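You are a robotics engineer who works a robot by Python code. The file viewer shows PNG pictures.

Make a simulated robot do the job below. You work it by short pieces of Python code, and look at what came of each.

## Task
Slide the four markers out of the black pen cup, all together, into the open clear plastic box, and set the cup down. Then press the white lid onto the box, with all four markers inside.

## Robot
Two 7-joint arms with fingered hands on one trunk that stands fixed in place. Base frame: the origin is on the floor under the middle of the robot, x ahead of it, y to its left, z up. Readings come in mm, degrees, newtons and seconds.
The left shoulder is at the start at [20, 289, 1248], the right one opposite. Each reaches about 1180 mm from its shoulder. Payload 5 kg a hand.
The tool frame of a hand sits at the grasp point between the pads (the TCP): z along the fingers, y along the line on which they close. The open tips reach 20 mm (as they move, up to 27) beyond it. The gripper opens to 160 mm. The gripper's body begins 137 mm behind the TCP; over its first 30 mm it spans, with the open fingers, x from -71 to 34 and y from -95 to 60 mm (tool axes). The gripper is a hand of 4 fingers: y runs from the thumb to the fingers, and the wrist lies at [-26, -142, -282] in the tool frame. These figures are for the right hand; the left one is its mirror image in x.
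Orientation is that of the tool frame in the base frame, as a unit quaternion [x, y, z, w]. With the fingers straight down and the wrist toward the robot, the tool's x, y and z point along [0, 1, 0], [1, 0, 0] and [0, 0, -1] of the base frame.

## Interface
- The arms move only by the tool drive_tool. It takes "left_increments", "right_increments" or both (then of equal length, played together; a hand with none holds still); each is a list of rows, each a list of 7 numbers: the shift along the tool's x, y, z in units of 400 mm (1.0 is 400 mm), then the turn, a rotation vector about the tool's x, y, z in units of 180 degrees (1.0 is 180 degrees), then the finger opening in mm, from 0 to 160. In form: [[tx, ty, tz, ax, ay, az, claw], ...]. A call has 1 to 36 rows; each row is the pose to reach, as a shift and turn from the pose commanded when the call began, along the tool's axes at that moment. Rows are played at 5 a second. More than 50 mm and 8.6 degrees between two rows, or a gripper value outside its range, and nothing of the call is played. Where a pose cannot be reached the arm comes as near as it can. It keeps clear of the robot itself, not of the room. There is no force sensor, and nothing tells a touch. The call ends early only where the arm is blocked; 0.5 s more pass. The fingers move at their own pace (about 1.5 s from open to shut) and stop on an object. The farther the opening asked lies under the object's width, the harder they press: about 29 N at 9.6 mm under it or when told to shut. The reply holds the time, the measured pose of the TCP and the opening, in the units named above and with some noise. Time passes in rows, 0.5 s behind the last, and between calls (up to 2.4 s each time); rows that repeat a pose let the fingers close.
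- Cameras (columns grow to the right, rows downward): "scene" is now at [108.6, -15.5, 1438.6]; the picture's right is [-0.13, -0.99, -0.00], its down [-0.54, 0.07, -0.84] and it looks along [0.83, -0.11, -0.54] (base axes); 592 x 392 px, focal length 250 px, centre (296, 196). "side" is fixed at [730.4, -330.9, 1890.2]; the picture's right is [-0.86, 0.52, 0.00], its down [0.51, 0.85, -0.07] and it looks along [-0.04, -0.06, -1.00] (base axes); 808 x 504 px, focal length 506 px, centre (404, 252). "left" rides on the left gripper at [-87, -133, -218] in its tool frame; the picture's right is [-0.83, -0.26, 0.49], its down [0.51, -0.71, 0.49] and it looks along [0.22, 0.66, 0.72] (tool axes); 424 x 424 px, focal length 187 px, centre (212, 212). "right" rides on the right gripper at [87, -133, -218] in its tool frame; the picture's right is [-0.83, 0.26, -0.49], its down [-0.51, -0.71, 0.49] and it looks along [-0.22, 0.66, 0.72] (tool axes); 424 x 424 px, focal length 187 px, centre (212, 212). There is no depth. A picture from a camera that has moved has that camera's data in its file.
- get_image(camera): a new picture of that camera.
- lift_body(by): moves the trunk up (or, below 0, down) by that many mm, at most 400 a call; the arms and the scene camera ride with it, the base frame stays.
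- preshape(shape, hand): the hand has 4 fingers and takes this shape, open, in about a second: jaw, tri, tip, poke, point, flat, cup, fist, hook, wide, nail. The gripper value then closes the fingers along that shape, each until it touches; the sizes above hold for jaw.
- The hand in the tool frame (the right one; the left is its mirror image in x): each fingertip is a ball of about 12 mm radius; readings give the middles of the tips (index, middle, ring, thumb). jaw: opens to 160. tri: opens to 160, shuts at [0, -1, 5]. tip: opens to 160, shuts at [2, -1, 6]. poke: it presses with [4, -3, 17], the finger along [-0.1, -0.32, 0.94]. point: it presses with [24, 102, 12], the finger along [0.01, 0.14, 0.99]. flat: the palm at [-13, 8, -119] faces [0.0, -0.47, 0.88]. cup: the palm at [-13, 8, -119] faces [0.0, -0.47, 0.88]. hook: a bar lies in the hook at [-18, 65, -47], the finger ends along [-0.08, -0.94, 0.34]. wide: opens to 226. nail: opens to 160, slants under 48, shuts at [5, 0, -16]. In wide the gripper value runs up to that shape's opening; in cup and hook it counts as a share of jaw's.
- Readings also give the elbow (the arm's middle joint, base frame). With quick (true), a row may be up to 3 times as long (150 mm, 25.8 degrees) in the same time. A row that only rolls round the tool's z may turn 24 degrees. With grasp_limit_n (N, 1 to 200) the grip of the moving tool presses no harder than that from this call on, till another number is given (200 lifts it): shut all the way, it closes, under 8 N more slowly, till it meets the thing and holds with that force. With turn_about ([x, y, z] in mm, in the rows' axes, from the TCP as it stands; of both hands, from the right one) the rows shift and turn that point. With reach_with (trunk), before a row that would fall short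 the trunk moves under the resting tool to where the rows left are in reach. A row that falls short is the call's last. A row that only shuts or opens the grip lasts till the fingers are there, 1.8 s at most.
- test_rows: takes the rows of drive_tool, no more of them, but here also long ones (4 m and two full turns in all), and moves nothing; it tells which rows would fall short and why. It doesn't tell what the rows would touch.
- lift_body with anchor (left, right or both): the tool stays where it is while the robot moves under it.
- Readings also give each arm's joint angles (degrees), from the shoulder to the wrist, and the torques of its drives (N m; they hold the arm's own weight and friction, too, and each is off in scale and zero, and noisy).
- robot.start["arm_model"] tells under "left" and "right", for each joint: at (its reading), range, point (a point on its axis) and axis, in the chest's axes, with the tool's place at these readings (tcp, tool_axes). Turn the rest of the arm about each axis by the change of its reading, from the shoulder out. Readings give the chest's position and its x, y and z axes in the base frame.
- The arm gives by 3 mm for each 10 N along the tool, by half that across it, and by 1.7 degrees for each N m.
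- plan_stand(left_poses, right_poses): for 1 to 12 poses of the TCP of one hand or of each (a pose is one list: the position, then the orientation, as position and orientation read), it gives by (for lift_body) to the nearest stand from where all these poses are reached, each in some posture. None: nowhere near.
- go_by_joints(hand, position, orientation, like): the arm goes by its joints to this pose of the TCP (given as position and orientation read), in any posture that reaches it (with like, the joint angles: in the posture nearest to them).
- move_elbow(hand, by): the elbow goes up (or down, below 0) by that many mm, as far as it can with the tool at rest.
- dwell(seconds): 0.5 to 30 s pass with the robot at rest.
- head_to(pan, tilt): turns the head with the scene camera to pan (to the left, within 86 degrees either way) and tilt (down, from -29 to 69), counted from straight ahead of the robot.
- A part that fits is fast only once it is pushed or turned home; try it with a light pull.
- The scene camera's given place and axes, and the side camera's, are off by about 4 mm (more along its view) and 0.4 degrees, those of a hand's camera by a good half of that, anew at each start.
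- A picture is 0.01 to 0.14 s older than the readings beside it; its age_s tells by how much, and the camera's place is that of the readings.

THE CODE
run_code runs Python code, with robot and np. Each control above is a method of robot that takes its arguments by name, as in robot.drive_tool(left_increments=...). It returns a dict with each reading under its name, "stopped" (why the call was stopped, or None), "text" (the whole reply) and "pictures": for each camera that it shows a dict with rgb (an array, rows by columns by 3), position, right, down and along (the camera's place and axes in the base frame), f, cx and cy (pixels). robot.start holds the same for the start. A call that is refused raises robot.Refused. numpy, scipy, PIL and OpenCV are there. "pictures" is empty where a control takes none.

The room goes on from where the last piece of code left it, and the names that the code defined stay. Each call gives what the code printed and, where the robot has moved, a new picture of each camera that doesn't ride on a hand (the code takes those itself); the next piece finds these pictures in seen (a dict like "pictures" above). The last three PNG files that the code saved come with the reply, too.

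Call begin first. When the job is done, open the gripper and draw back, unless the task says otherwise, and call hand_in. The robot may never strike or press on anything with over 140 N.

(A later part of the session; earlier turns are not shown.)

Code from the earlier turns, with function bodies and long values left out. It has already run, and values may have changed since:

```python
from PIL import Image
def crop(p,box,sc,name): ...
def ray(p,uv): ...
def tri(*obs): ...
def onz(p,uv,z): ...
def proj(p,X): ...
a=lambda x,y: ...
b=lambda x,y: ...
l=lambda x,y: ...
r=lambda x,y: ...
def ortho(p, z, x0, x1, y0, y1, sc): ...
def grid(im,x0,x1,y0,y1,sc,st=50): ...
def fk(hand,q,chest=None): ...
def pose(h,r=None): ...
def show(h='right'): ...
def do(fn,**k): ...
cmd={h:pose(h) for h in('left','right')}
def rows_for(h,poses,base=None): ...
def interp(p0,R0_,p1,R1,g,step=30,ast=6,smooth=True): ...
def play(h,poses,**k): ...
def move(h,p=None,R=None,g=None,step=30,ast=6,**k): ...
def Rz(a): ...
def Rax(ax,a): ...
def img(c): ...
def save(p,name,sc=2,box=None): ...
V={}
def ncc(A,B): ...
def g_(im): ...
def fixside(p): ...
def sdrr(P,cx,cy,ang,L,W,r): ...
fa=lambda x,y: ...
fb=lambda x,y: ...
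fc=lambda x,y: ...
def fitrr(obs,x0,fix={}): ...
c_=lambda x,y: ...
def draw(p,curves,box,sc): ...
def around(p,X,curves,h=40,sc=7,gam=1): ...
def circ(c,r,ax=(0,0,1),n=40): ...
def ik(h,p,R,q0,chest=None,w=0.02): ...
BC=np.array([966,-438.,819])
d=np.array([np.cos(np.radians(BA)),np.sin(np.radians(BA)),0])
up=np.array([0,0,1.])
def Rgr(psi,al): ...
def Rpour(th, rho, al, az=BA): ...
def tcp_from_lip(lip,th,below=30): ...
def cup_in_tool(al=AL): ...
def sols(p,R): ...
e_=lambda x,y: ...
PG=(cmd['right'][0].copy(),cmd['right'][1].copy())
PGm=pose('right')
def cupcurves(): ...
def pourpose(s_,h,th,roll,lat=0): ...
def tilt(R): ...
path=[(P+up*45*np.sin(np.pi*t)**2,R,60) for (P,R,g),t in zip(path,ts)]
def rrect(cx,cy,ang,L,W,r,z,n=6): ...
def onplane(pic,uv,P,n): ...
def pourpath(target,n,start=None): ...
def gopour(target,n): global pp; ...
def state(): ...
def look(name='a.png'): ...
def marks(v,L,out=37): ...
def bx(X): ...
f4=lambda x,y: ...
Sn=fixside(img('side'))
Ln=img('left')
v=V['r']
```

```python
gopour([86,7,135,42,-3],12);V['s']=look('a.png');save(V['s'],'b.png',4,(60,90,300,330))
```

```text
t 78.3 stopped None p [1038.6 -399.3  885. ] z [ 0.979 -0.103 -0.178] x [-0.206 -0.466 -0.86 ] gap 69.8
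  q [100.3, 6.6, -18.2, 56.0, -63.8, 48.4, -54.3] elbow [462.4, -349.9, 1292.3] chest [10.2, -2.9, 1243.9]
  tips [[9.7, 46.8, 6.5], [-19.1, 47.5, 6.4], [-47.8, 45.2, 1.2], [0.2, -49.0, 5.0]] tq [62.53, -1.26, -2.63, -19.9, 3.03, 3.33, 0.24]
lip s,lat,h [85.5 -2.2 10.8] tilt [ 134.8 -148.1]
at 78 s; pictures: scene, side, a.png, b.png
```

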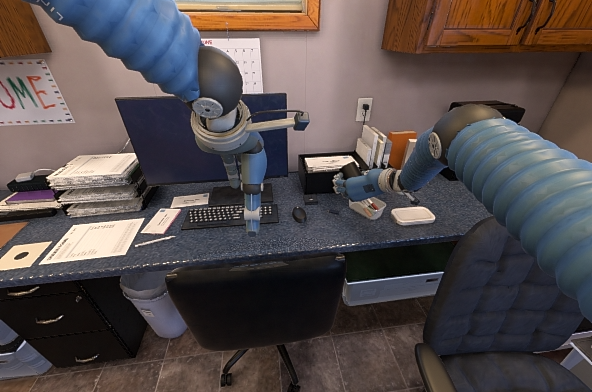

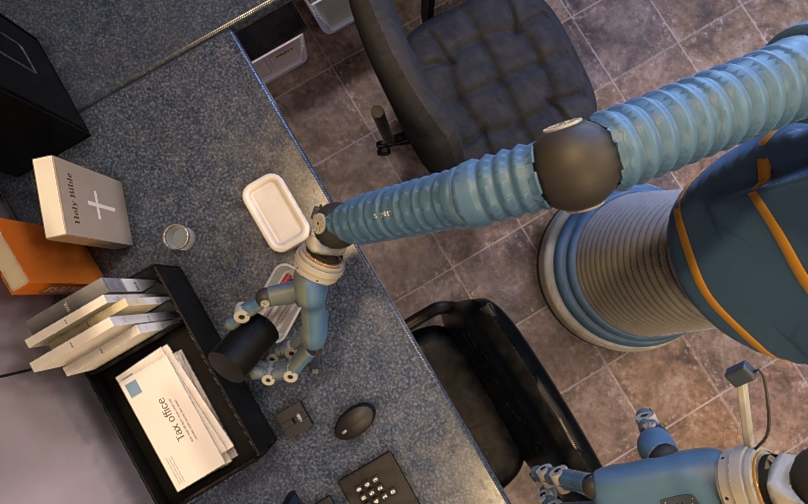

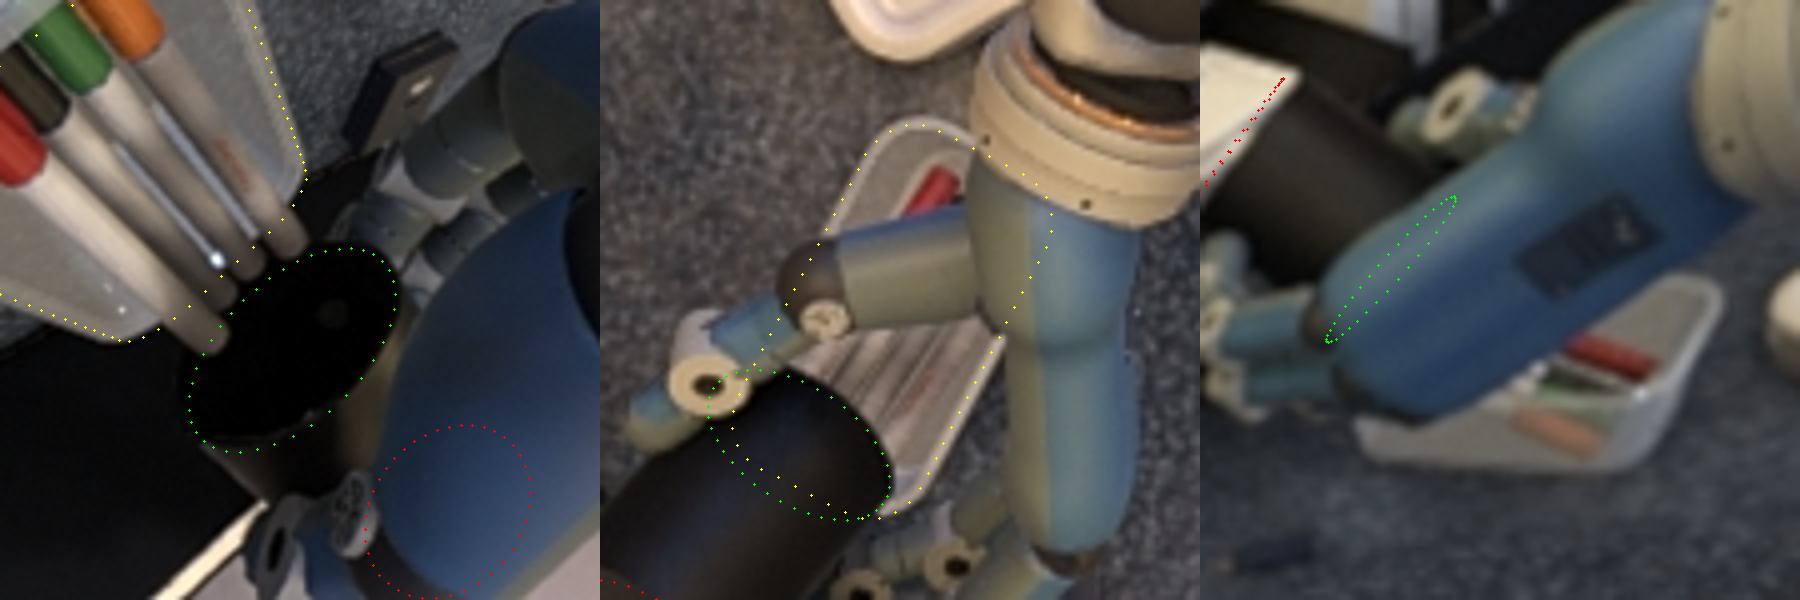

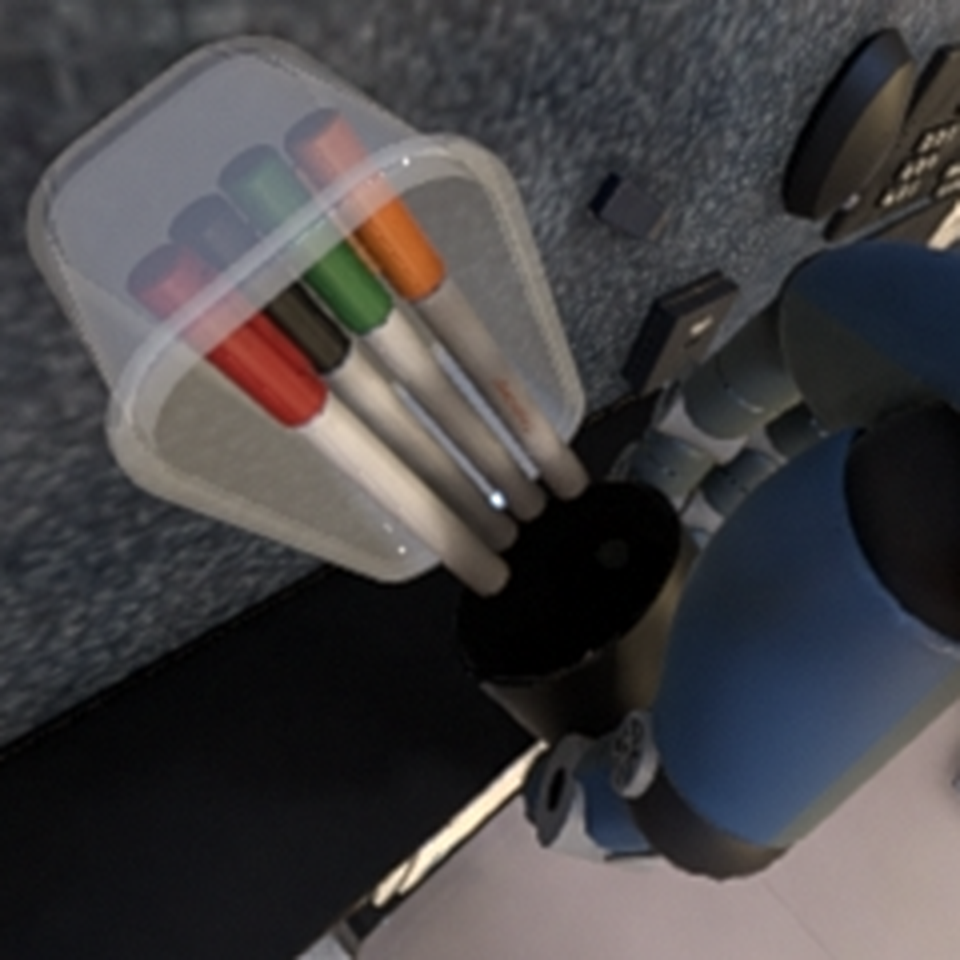

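```python
gopour([90,70,128,48,-3],10);V['t']=look('a.png');save(V['t'],'b.png',7,(60,80,220,240))
```

```text
t 80.8 stopped None p [1047.3 -390.6  947.4] z [ 0.957 -0.194 -0.217] x [-0.289 -0.553 -0.782] gap 69.8
  q [108.1, 0.2, -22.3, 61.3, -67.4, 39.6, -47.6] elbow [455.2, -305.2, 1355.1] chest [10.2, -2.5, 1243.9]
  tips [[9.7, 46.8, 6.5], [-19.1, 47.5, 6.4], [-47.8, 45.2, 1.2], [0.2, -49.0, 5.0]] tq [61.78, -1.39, -6.32, -20.05, 2.76, 2.17, 0.27]
lip s,lat,h [91.2  0.5 72.9] tilt [ 128.1 -148.1]
at 81 s; pictures: scene, side, a.png, b.png
```

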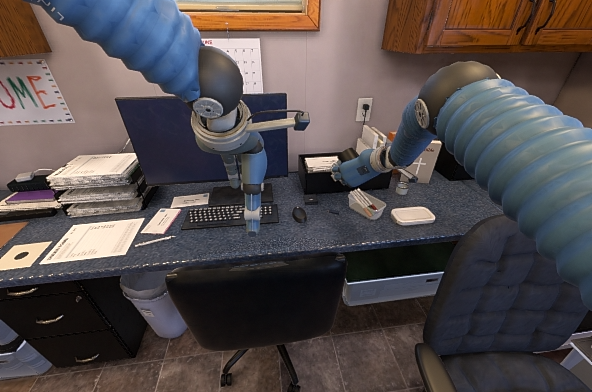

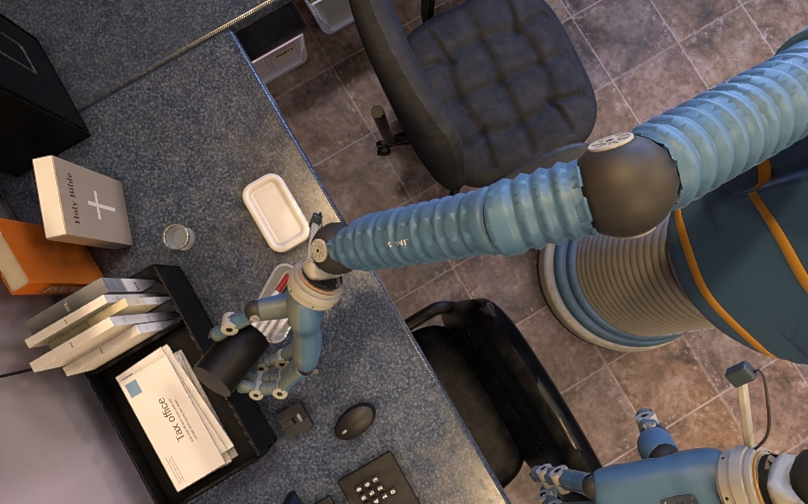

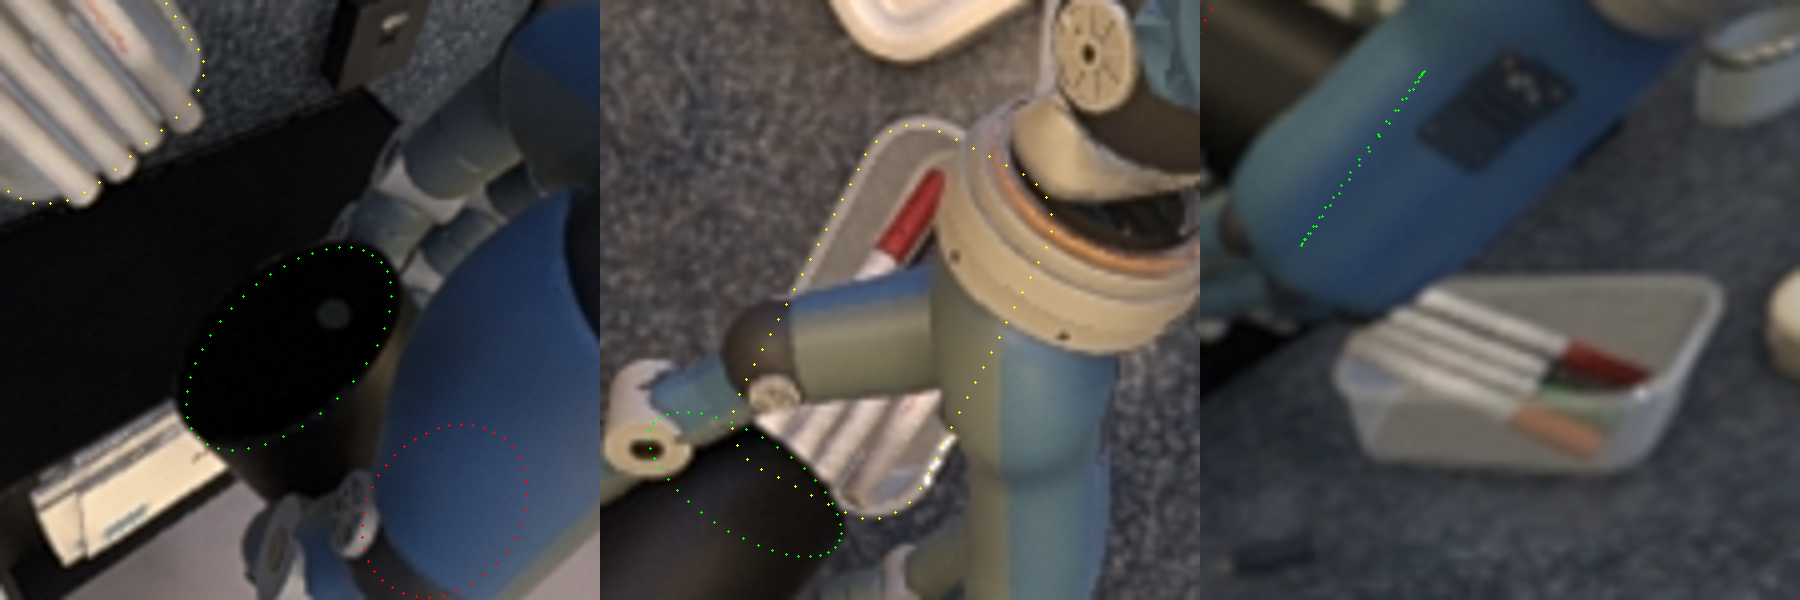

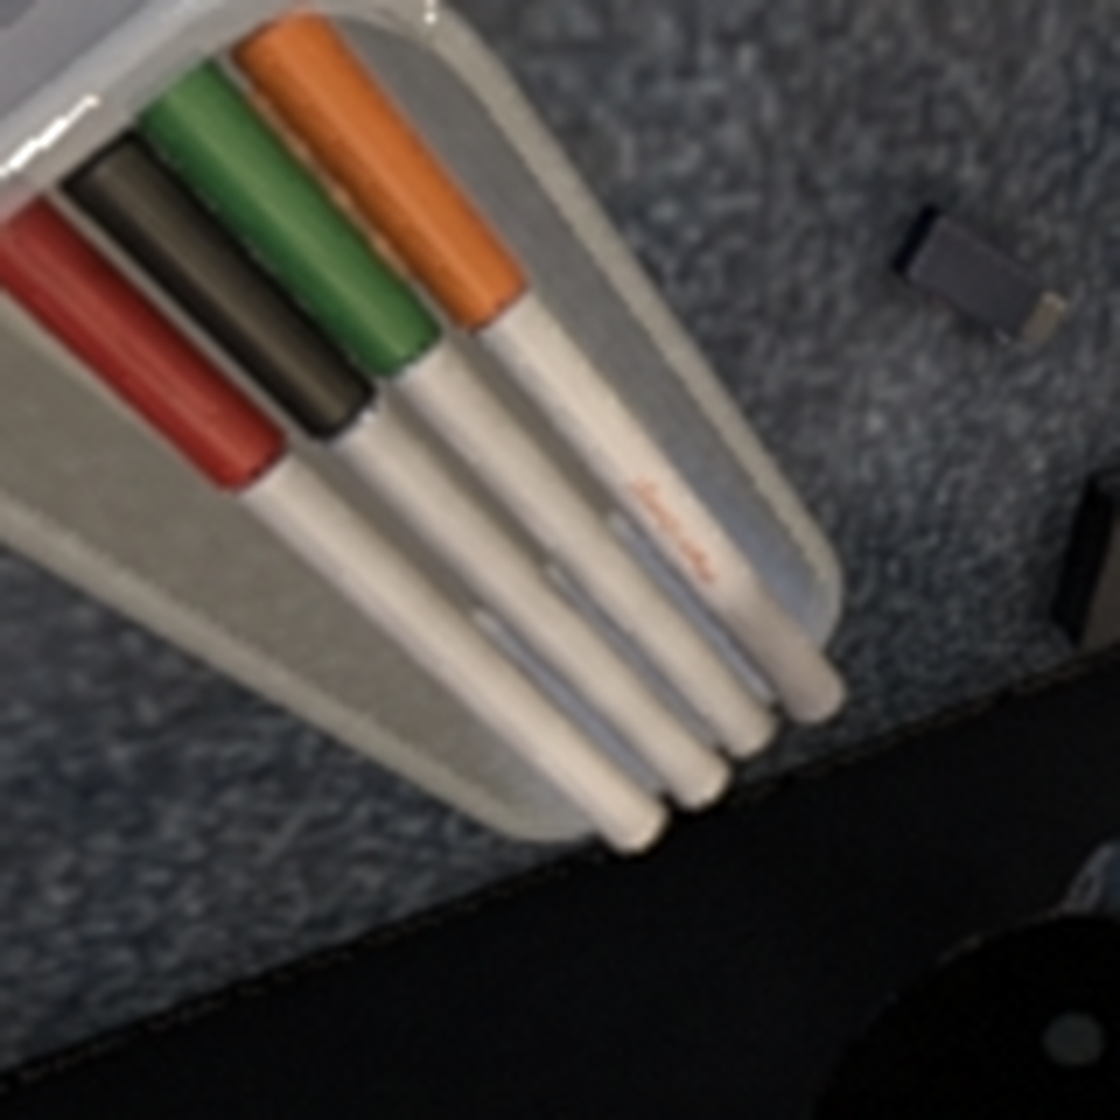

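```python
fs=lambda x,y:(60+x/4,90+y/4);ft=lambda x,y:(60+x/7,80+y/7)
for n,A,B,A2,B2,T in [('r',(500,588),(648,838),(312,418),(262,472),(152,270)),('k',(510,540),(713,795),(338,366),(355,421),(195,218)),('g',(538,510),(762,745),(380,322),(421,361),(244,168)),('o',(580,492),(828,710),(433,293),(505,311),(310,131))]:
    X,e1=tri((V['s'],fs(*A)),(V['t'],ft(*B)));Y,e2=tri((V['s'],fs(*A2)),(V['t'],ft(*B2)))
    print(n,'tail top',bx(X),e1,'junction top',bx(Y),e2,'tip',bx(onz(V['s'],fs(*T),772)),bx(onz(V['s'],fs(*T),777)))
rimst=[(V['s'],[fs(*q) for q in [(130,420),(160,350),(260,272),(370,175),(430,148),(490,170),(540,290),(575,410),(400,572),(250,525),(135,465)]]),
(V['t'],[ft(*q) for q in [(50,145),(200,35),(470,50),(600,230),(750,450),(828,580),(545,830),(400,745),(200,630),(20,520)]])]
print(fitrr(rimst,[962,-440,32,159,86,23,819]))
print(fitrr(rimst,[962,-440,32,159,86,23,819],{3:159,4:86,5:23}))
Image.fromarray(around(img('left'),BC+[0,0,-20],[],40,20,.7)[300:1300]).save('a.png')
```

```text
r tail top [ 43.7 -19.1  29.3] [0.3, 0.3] junction top [-33.1 -18.1 -10.2] [0.0, 0.0] tip [-56.5 -19.8 -47. ] [-61.2 -19.1 -42. ]
k tail top [71.  -7.7 11.6] [0.4, 0.4] junction top [-18.2  -5.9 -26.6] [0.6, 0.6] tip [-59.7  -5.7 -47. ] [-64.3  -5.4 -42. ]
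g tail top [69.7  7.2 10.8] [0.1, 0.1] junction top [-17.7   9.2 -28.6] [0.2, 0.2] tip [-61.6   8.9 -47. ] [-66.2   8.6 -42. ]
o tail top [66.3 22.7 17.4] [0.4, 0.4] junction top [-17.4  24.9 -25.2] [0.6, 0.6] tip [-58.4  24.8 -47. ] [-63.1  24.  -42. ]
(array([ 963.645, -439.449,   31.54 ,  159.449,   87.502,   22.886,  813.751]), np.float64(0.8039406630649794))
(array([ 962.417, -440.105,   31.546,  159.   ,   86.   ,   23.   ,  814.954]), np.float64(0.8828425739776695))
at 81 s; pictures: a.png
```

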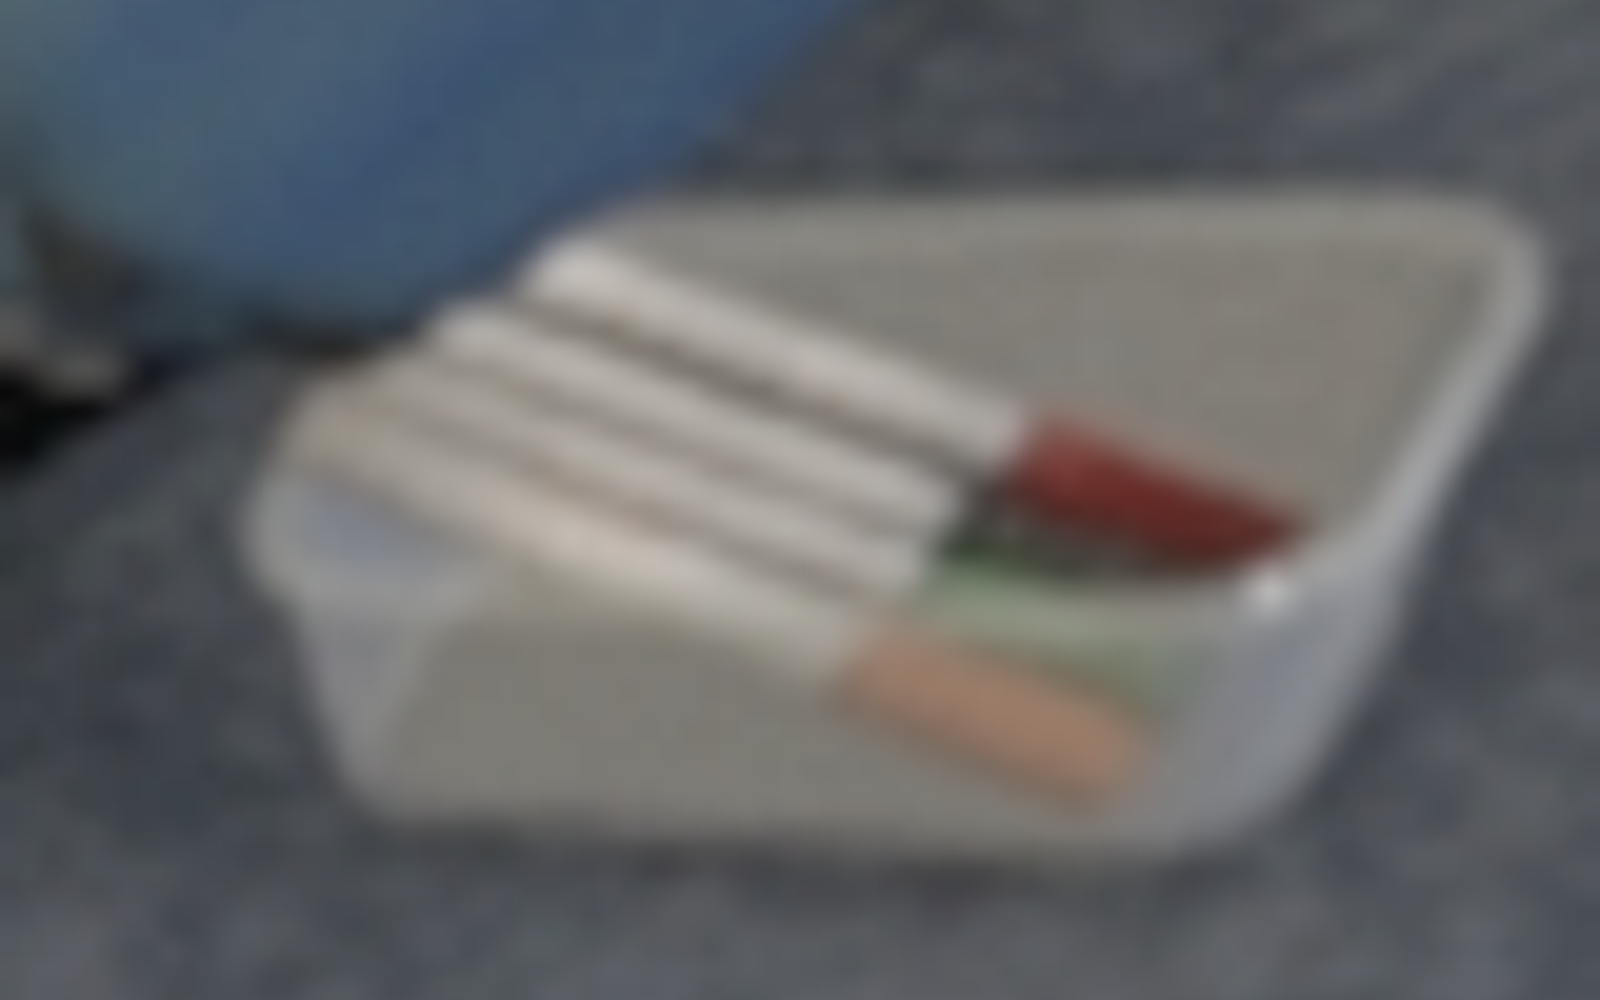

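```python
gopour([92,14,135,36,-3],10)
gopour([88,1,135,36,-3],4);V['u']=look('a.png')
gopour([64,1,135,36,-3],10);V['v']=look('b.png');save(V['v'],'c.png',4,(60,90,300,330))
```

```text
t 83.2 stopped None p [1044.1 -395.5  891.4] z [ 0.975 -0.019 -0.222] x [-0.209 -0.424 -0.881] gap 71.0
  q [98.1, 8.4, -19.7, 49.0, -71.4, 53.4, -43.4] elbow [460.5, -361.8, 1272.9] chest [10.3, -3.1, 1243.9]
  tips [[9.7, 46.8, 6.5], [-19.1, 47.5, 6.4], [-47.8, 45.2, 1.2], [1.5, -49.0, 3.6]] tq [62.03, -1.55, -2.06, -20.2, 3.4, 2.91, 0.33]
lip s,lat,h [91.9 -1.8 17.4] tilt [ 134.8 -148.3]
t 84.3 stopped None p [1040.3 -397.6  878.2] z [ 0.975 -0.019 -0.222] x [-0.209 -0.424 -0.881] gap 71.0
  q [97.0, 8.7, -19.4, 48.7, -70.8, 53.5, -44.4] elbow [461.3, -366.0, 1266.0] chest [10.3, -3.1, 1243.9]
  tips [[9.7, 46.8, 6.5], [-19.1, 47.5, 6.4], [-47.8, 45.2, 1.2], [1.5, -49.0, 3.6]] tq [62.96, 0.02, -1.2, -19.31, 3.5, 2.9, 0.25]
lip s,lat,h [87.6 -1.6  4.2] tilt [ 134.8 -148.3]
t 86.7 stopped None p [1020.4 -410.   878.6] z [ 0.975 -0.019 -0.22 ] x [-0.207 -0.424 -0.881] gap 70.6
  q [99.2, 9.4, -19.5, 54.0, -69.8, 55.2, -48.2] elbow [458.1, -372.9, 1285.1] chest [10.1, -3.0, 1243.9]
  tips [[9.7, 46.8, 6.5], [-19.1, 47.5, 6.4], [-47.8, 45.2, 1.2], [0.1, -48.4, 4.6]] tq [60.27, -1.07, -2.32, -18.92, 3.12, 3.07, 0.28]
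lip s,lat,h [64.2 -1.6  4.6] tilt [ 134.9 -148.2]
at 87 s; pictures: scene, side, a.png, b.png, c.png
```

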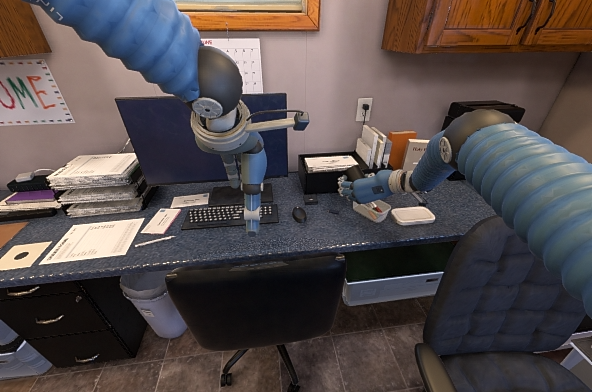

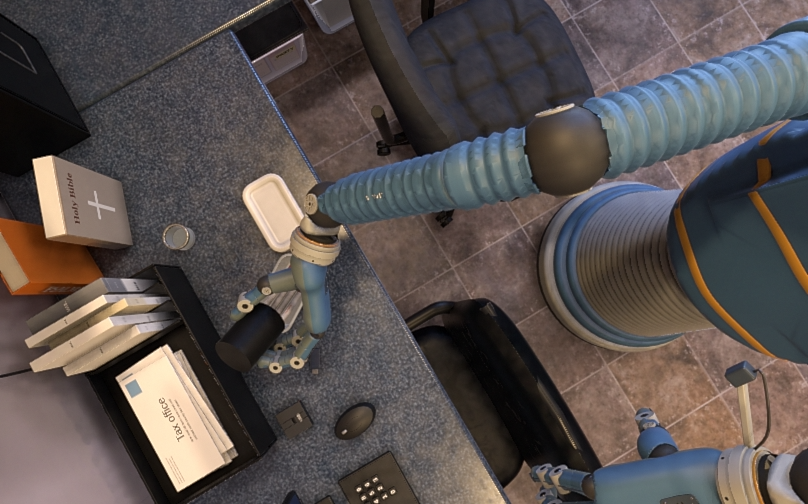

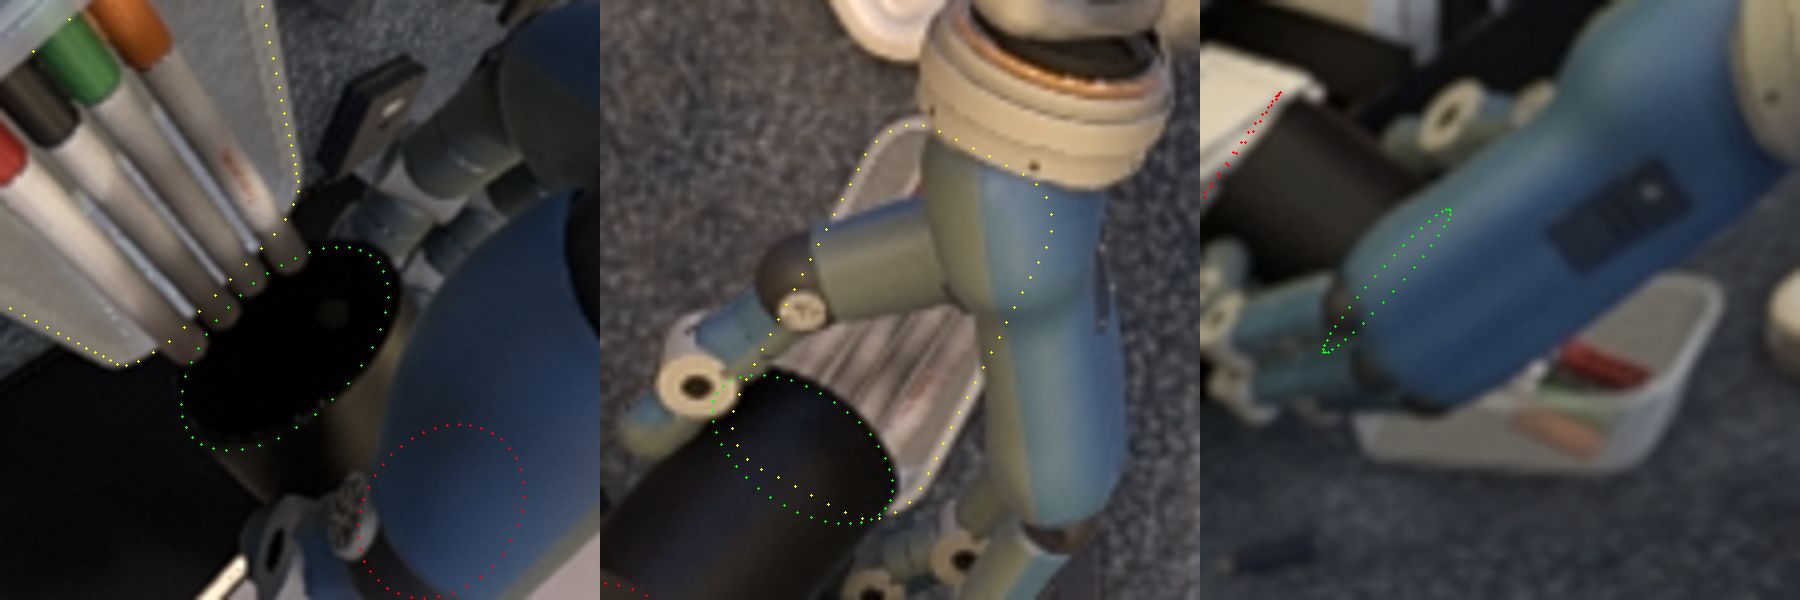

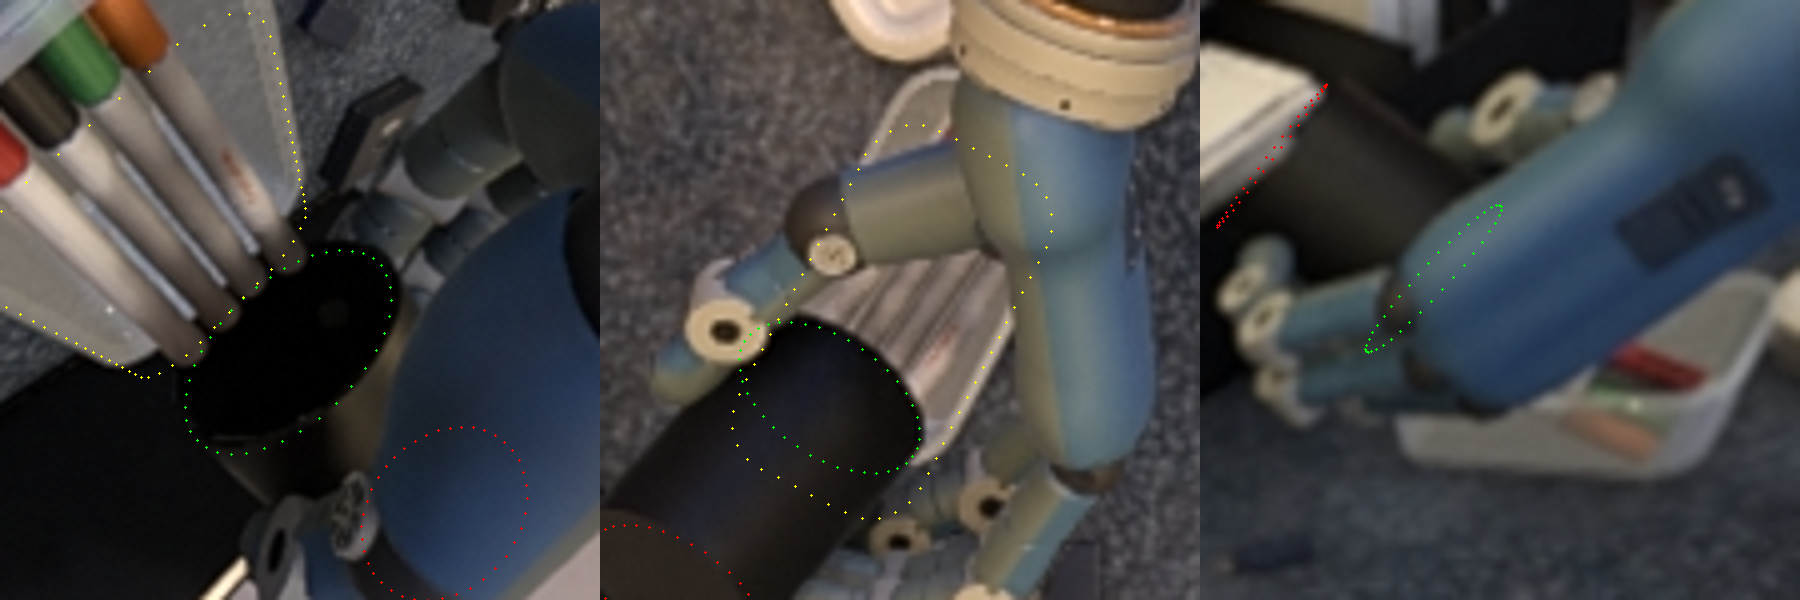

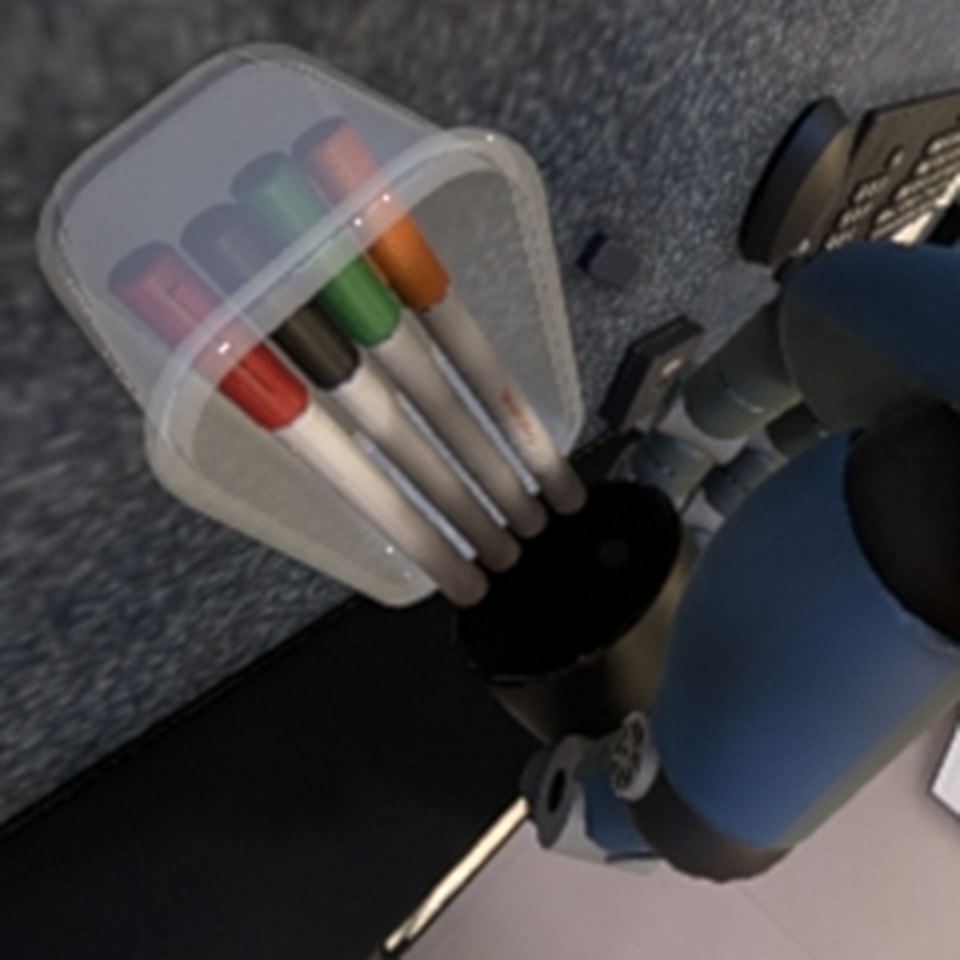

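```python
gopour([74,50,133,40,-3],8)
gopour([-60,130,68,65,0],22)
```

```text
t 89.0 stopped None p [1028.7 -404.1  928.1] z [ 0.972 -0.081 -0.22 ] x [-0.232 -0.463 -0.855] gap 70.6
  q [105.5, 5.9, -21.1, 59.6, -68.8, 50.7, -48.0] elbow [457.1, -347.2, 1332.7] chest [10.1, -2.9, 1243.9]
  tips [[9.7, 46.8, 6.5], [-19.1, 47.5, 6.4], [-47.8, 45.2, 1.2], [0.7, -49.8, 3.6]] tq [61.2, -2.06, -3.48, -19.69, 3.14, 2.79, 0.18]
lip s,lat,h [72.7 -1.  53.9] tilt [ 133.  -148.5]
t 93.9 stopped None p [ 958.4 -444.5  980. ] z [ 0.645 -0.566 -0.513] x [-0.566 -0.805  0.177] gap 70.5
  q [97.7, -17.1, -65.2, 38.6, -129.4, 64.3, 19.9] elbow [455.7, -190.1, 1288.6] chest [11.2, -0.8, 1245.4]
  tips [[9.7, 46.8, 6.5], [-19.1, 47.5, 6.4], [-47.8, 45.2, 1.2], [0.7, -49.8, 3.6]] tq [62.64, 0.5, -15.88, -9.58, -1.84, -1.26, -0.13]
lip s,lat,h [-59.8   1.7 134.9] tilt [  67.9 -148.2]
at 94 s; pictures: scene, side
```

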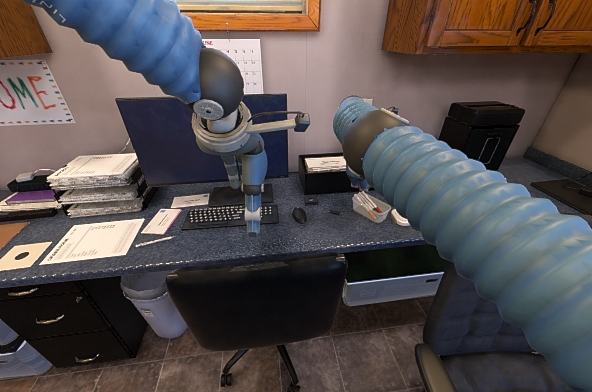

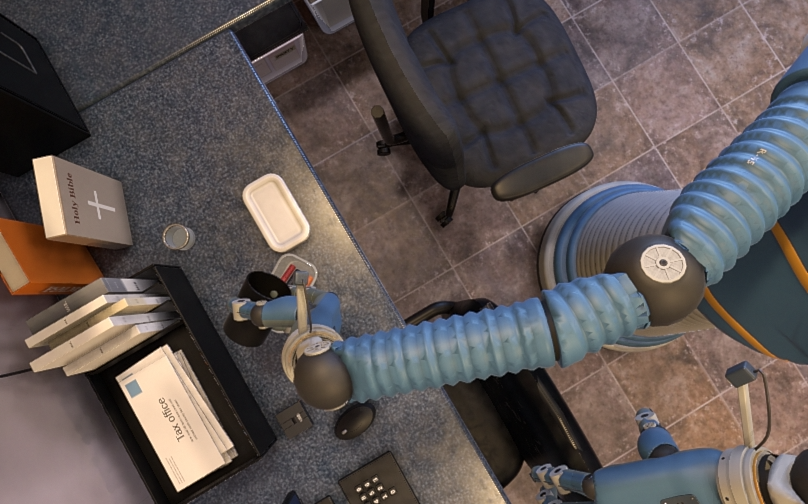

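```python
rev=path[::-1][1:]+[(PG[0]+up*200,PG[1],60)]
play('right',rev[:28]);show()
play('right',rev[28:]);show()
V['w']=img('right');cv,m=cupcurves()
Sn=fixside(img('side'))
Image.fromarray(np.hstack([draw(V['w'],cv,(130,160,270,320),5),draw(V['i'],[],(130,160,270,320),5)])).save('a.png')
Image.fromarray(draw(Sn,[],(240,245,340,345),11)).save('b.png')
```

```text
t 100.1 stopped None p [ 863.5 -259.5  987.1] z [ 0.177  0.188 -0.966] x [-0.726  0.688  0.   ] gap 69.9
  q [117.7, -10.6, -36.3, 75.8, -76.7, 66.8, 66.1] elbow [426.3, -225.1, 1427.2] chest [9.7, -0.4, 1245.5]
  tips [[9.7, 46.8, 6.5], [-19.1, 47.5, 6.4], [-47.8, 44.1, 0.4], [0.7, -49.8, 3.6]] tq [58.14, -0.23, -11.34, -16.7, 3.67, 2.17, 0.34]
t 106.5 stopped None p [ 833.6 -249.8 1030.4] z [ 0.676  0.603 -0.424] x [0.311 0.289 0.906] gap 70.2
  q [130.8, -3.6, -7.1, 114.3, -7.8, 54.8, 84.3] elbow [379.6, -265.3, 1515.5] chest [10.2, -1.0, 1247.4]
  tips [[9.7, 46.8, 6.5], [-19.1, 47.5, 6.4], [-47.8, 44.1, 0.4], [0.7, -49.8, 3.6]] tq [47.47, -0.18, -4.14, -14.47, 0.51, 5.44, -0.25]
at 107 s; pictures: scene, side, a.png, b.png
```

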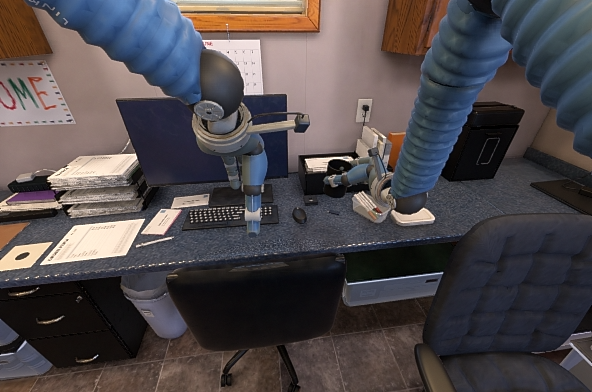

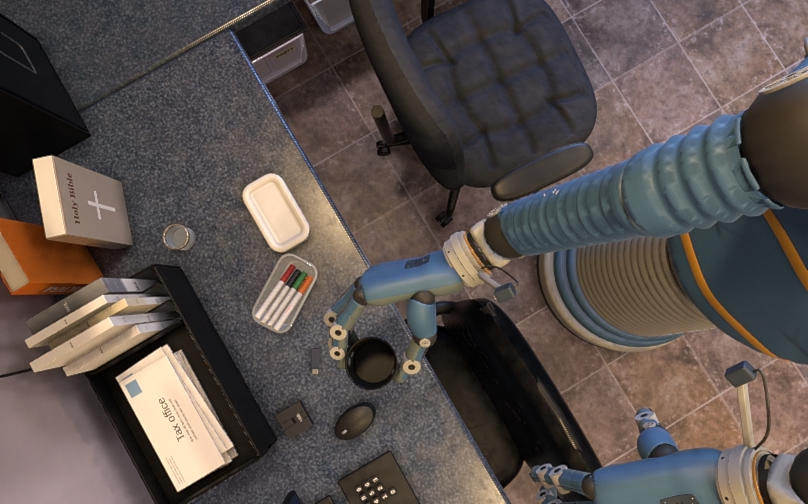

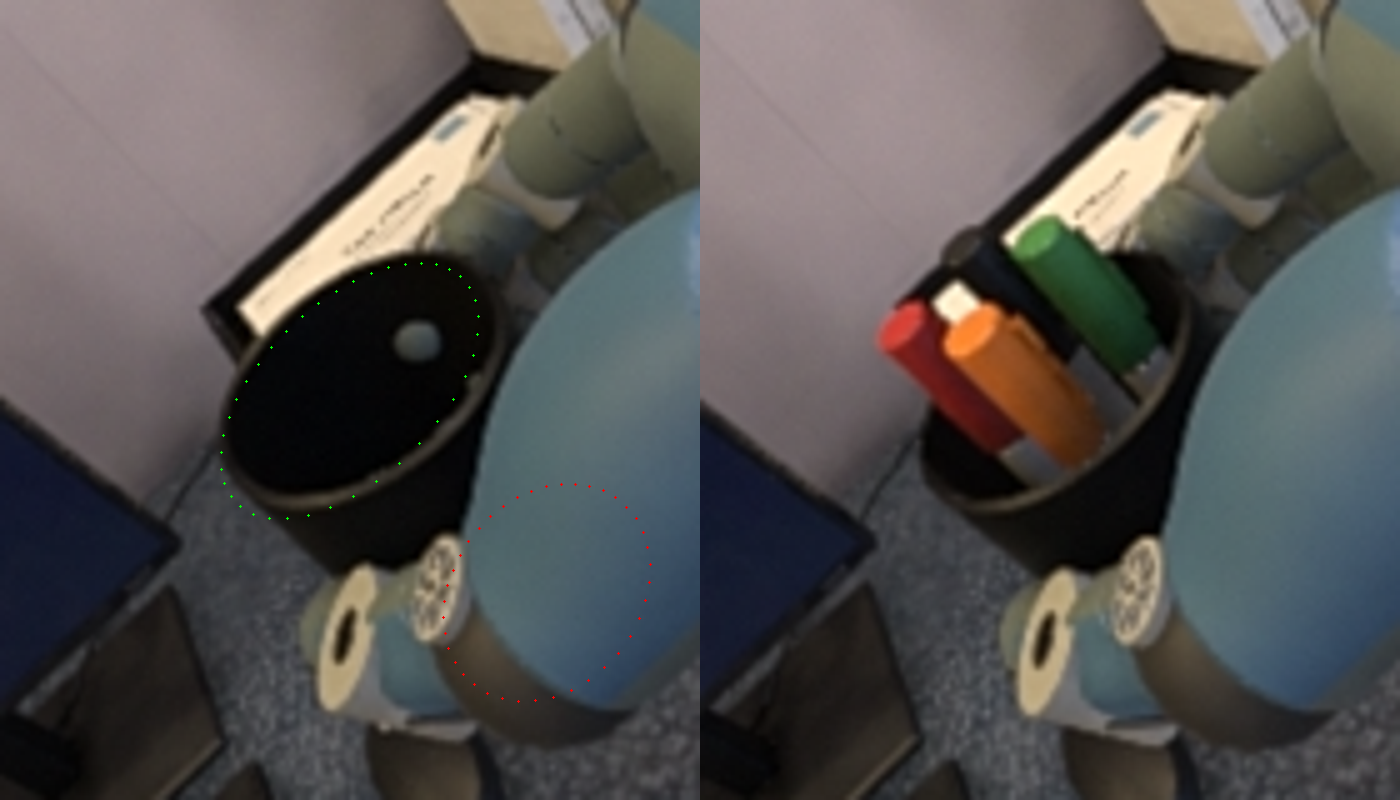

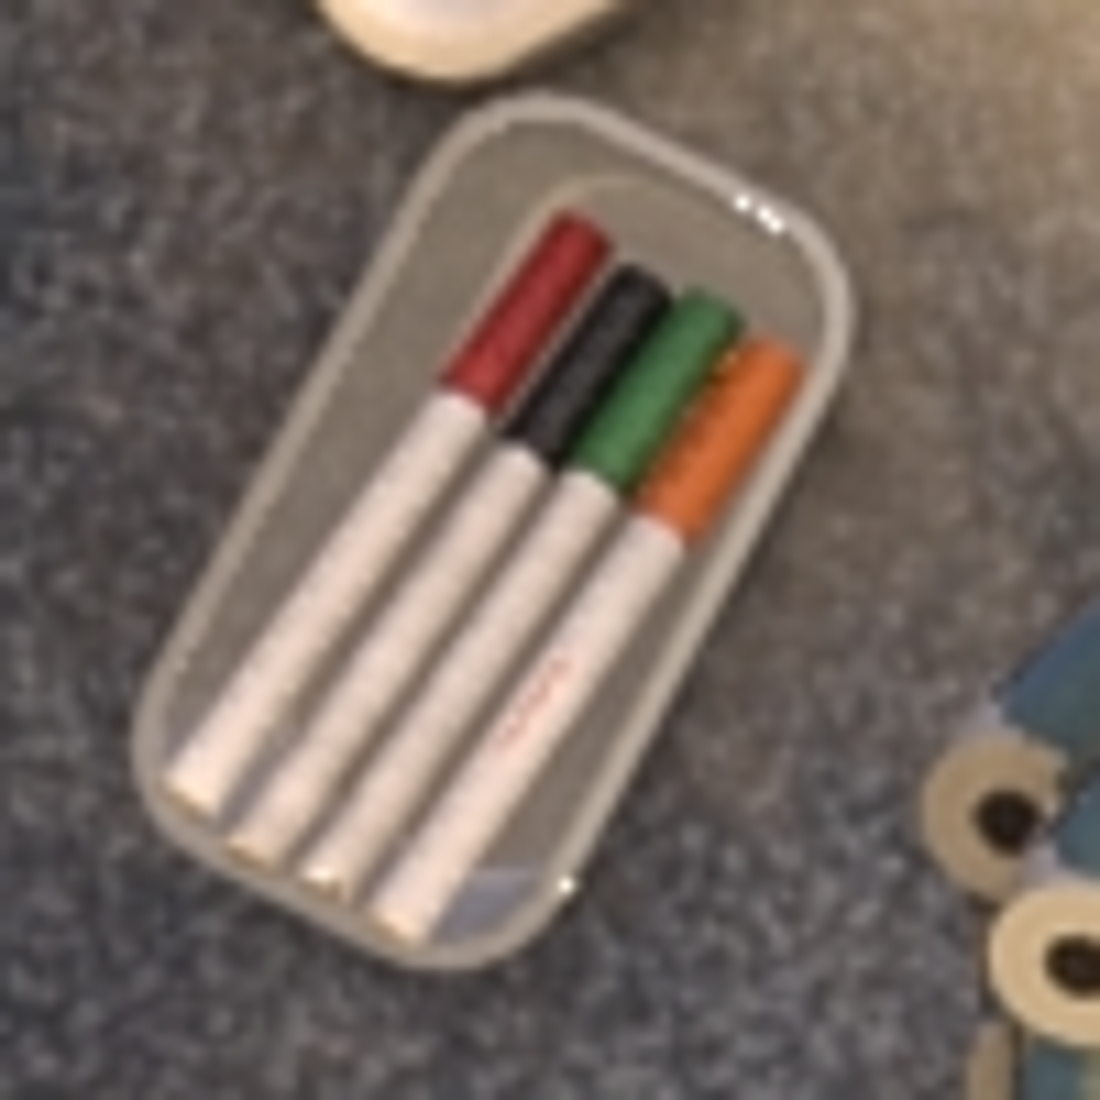

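```python
move('right',PG[0]+up*20,PG[1],step=20)
move('right',PG[0]+up*1,PG[1],step=4);show()
move('right',PG[0]-up*2.0,PG[1],step=2);show()
V['x']=img('right')
Image.fromarray(np.hstack([draw(V['x'],[],(130,160,270,320),5),draw(V['g'],[],(130,160,270,320),5)])).save('a.png')
print(PGm[0])
```

```text
err [-2.   1.7  2.8] [ 0.313 -0.114  0.136]
err [-0.7  0.   5.4] [ 0.166 -0.171  0.168]
t 111.0 stopped None p [ 834.8 -253.   834.4] z [ 0.673  0.61  -0.419] x [0.311 0.281 0.908] gap 70.1
  q [105.8, -2.5, -6.8, 100.5, -4.5, 65.8, 82.5] elbow [461.2, -271.7, 1336.3] chest [9.3, -1.7, 1248.1]
  tips [[9.7, 46.8, 6.5], [-19.1, 47.5, 6.4], [-47.8, 44.1, 0.4], [-0.5, -48.7, 4.8]] tq [47.95, -0.41, -3.36, -9.41, 0.46, 4.6, -0.27]
err [0.8 2.  5.7] [-0.164 -0.024  0.153]
t 112.4 stopped None p [ 836.3 -251.   831.7] z [ 0.672  0.607 -0.424] x [0.313 0.286 0.906] gap 70.1
  q [105.5, -2.6, -6.8, 99.9, -4.4, 65.5, 82.3] elbow [462.1, -274.7, 1335.2] chest [7.8, -0.2, 1247.4]
  tips [[11.6, 46.3, 6.1], [-19.1, 47.5, 6.4], [-47.8, 44.1, 0.4], [1.0, -49.0, 5.3]] tq [44.92, 0.45, -4.45, -8.2, 0.45, 3.49, -0.43]
[ 832.9 -252.   830. ]
at 112 s; pictures: scene, side, a.png
```

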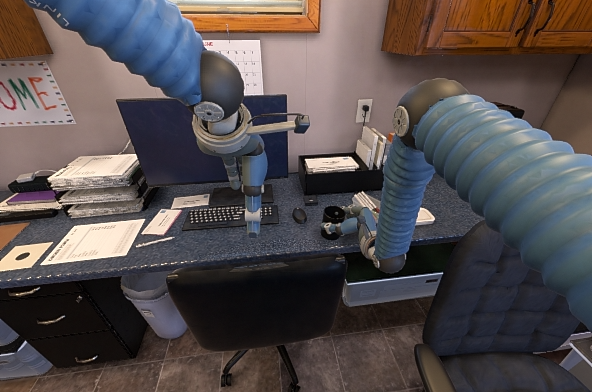

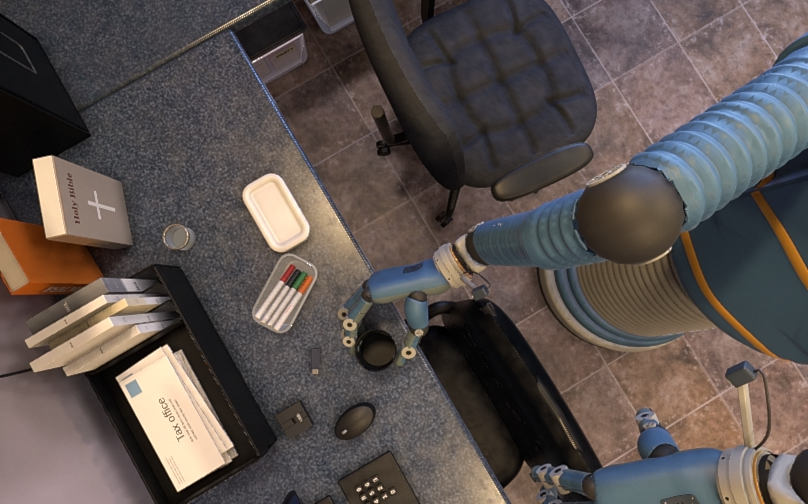

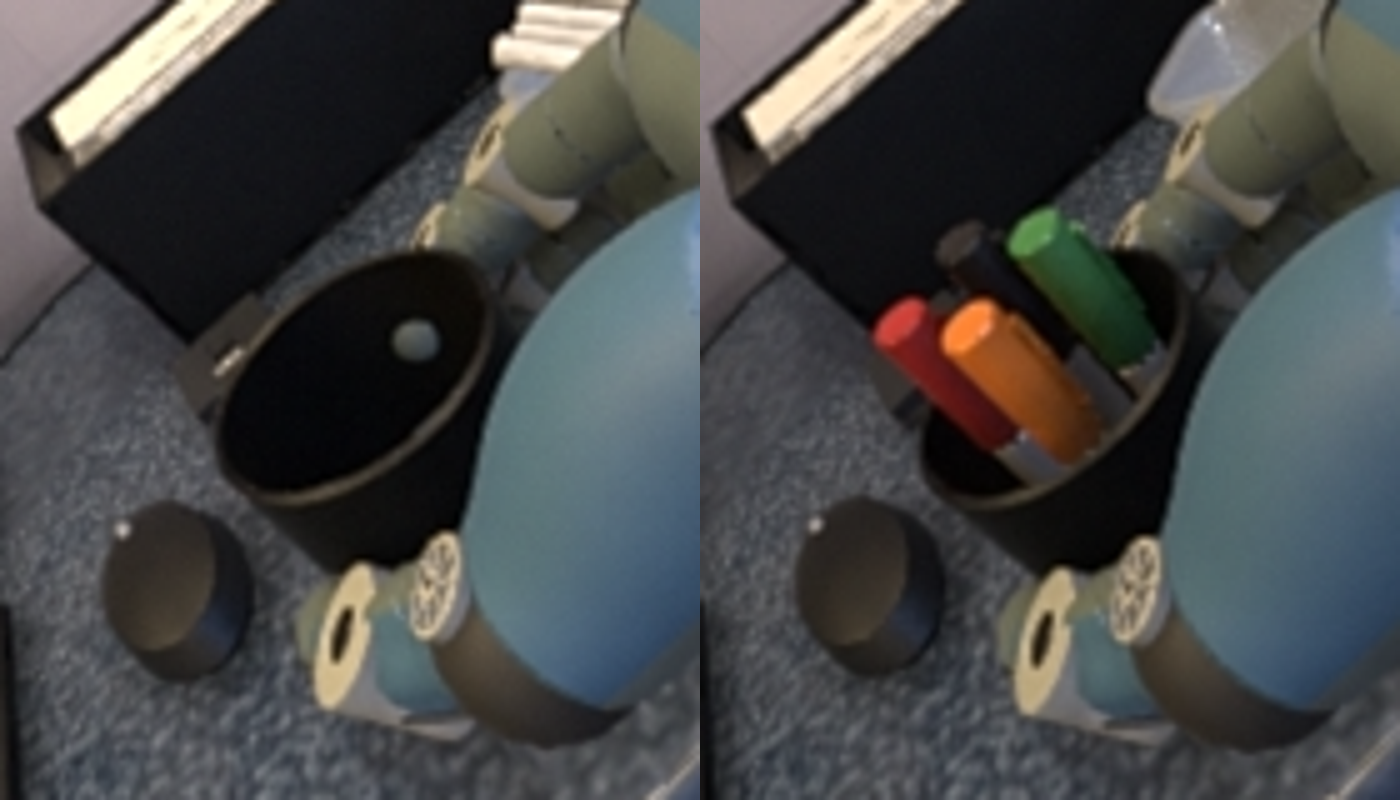

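```python
p,R=cmd['right']
play('right',[(p+up*1.5,R,76),(p+up*1.5,R,84),(p+up*1.5,R,100),(p+up*1.5,R,125),(p+up*1.5,R,125)]);show()
move('right',PG[0]+up*200,step=25);show()
save(img('side'),'a.png',6,(240,240,420,390))
```

```text
t 114.8 stopped None p [ 836.5 -249.8  831.1] z [ 0.672  0.611 -0.418] x [0.311 0.28  0.908] gap 125.5
  q [105.5, -2.5, -6.7, 100.0, -4.4, 65.6, 82.4] elbow [463.3, -270.7, 1336.1] chest [9.3, -0.7, 1248.6]
  tips [[11.1, 75.7, 7.5], [-19.3, 74.7, 6.6], [-47.8, 74.8, 1.3], [-0.5, -76.8, 4.8]] tq [49.87, -0.63, -3.96, -10.42, 0.48, 5.21, -0.29]
err [-0.6  0.5  5.4] [ 0.077  0.134 -0.095]
t 117.7 stopped None p [ 834.9 -252.5 1033.4] z [ 0.674  0.606 -0.423] x [0.317 0.281 0.906] gap 125.6
  q [130.8, -3.4, -7.2, 114.0, -8.2, 54.4, 85.0] elbow [380.5, -266.4, 1512.7] chest [8.7, -1.7, 1246.5]
  tips [[11.1, 75.7, 7.5], [-19.3, 74.7, 6.6], [-47.8, 74.8, 1.3], [-0.5, -76.8, 4.8]] tq [46.7, 0.07, -4.03, -14.05, 0.39, 5.34, -0.26]
at 118 s; pictures: scene, side, a.png
```

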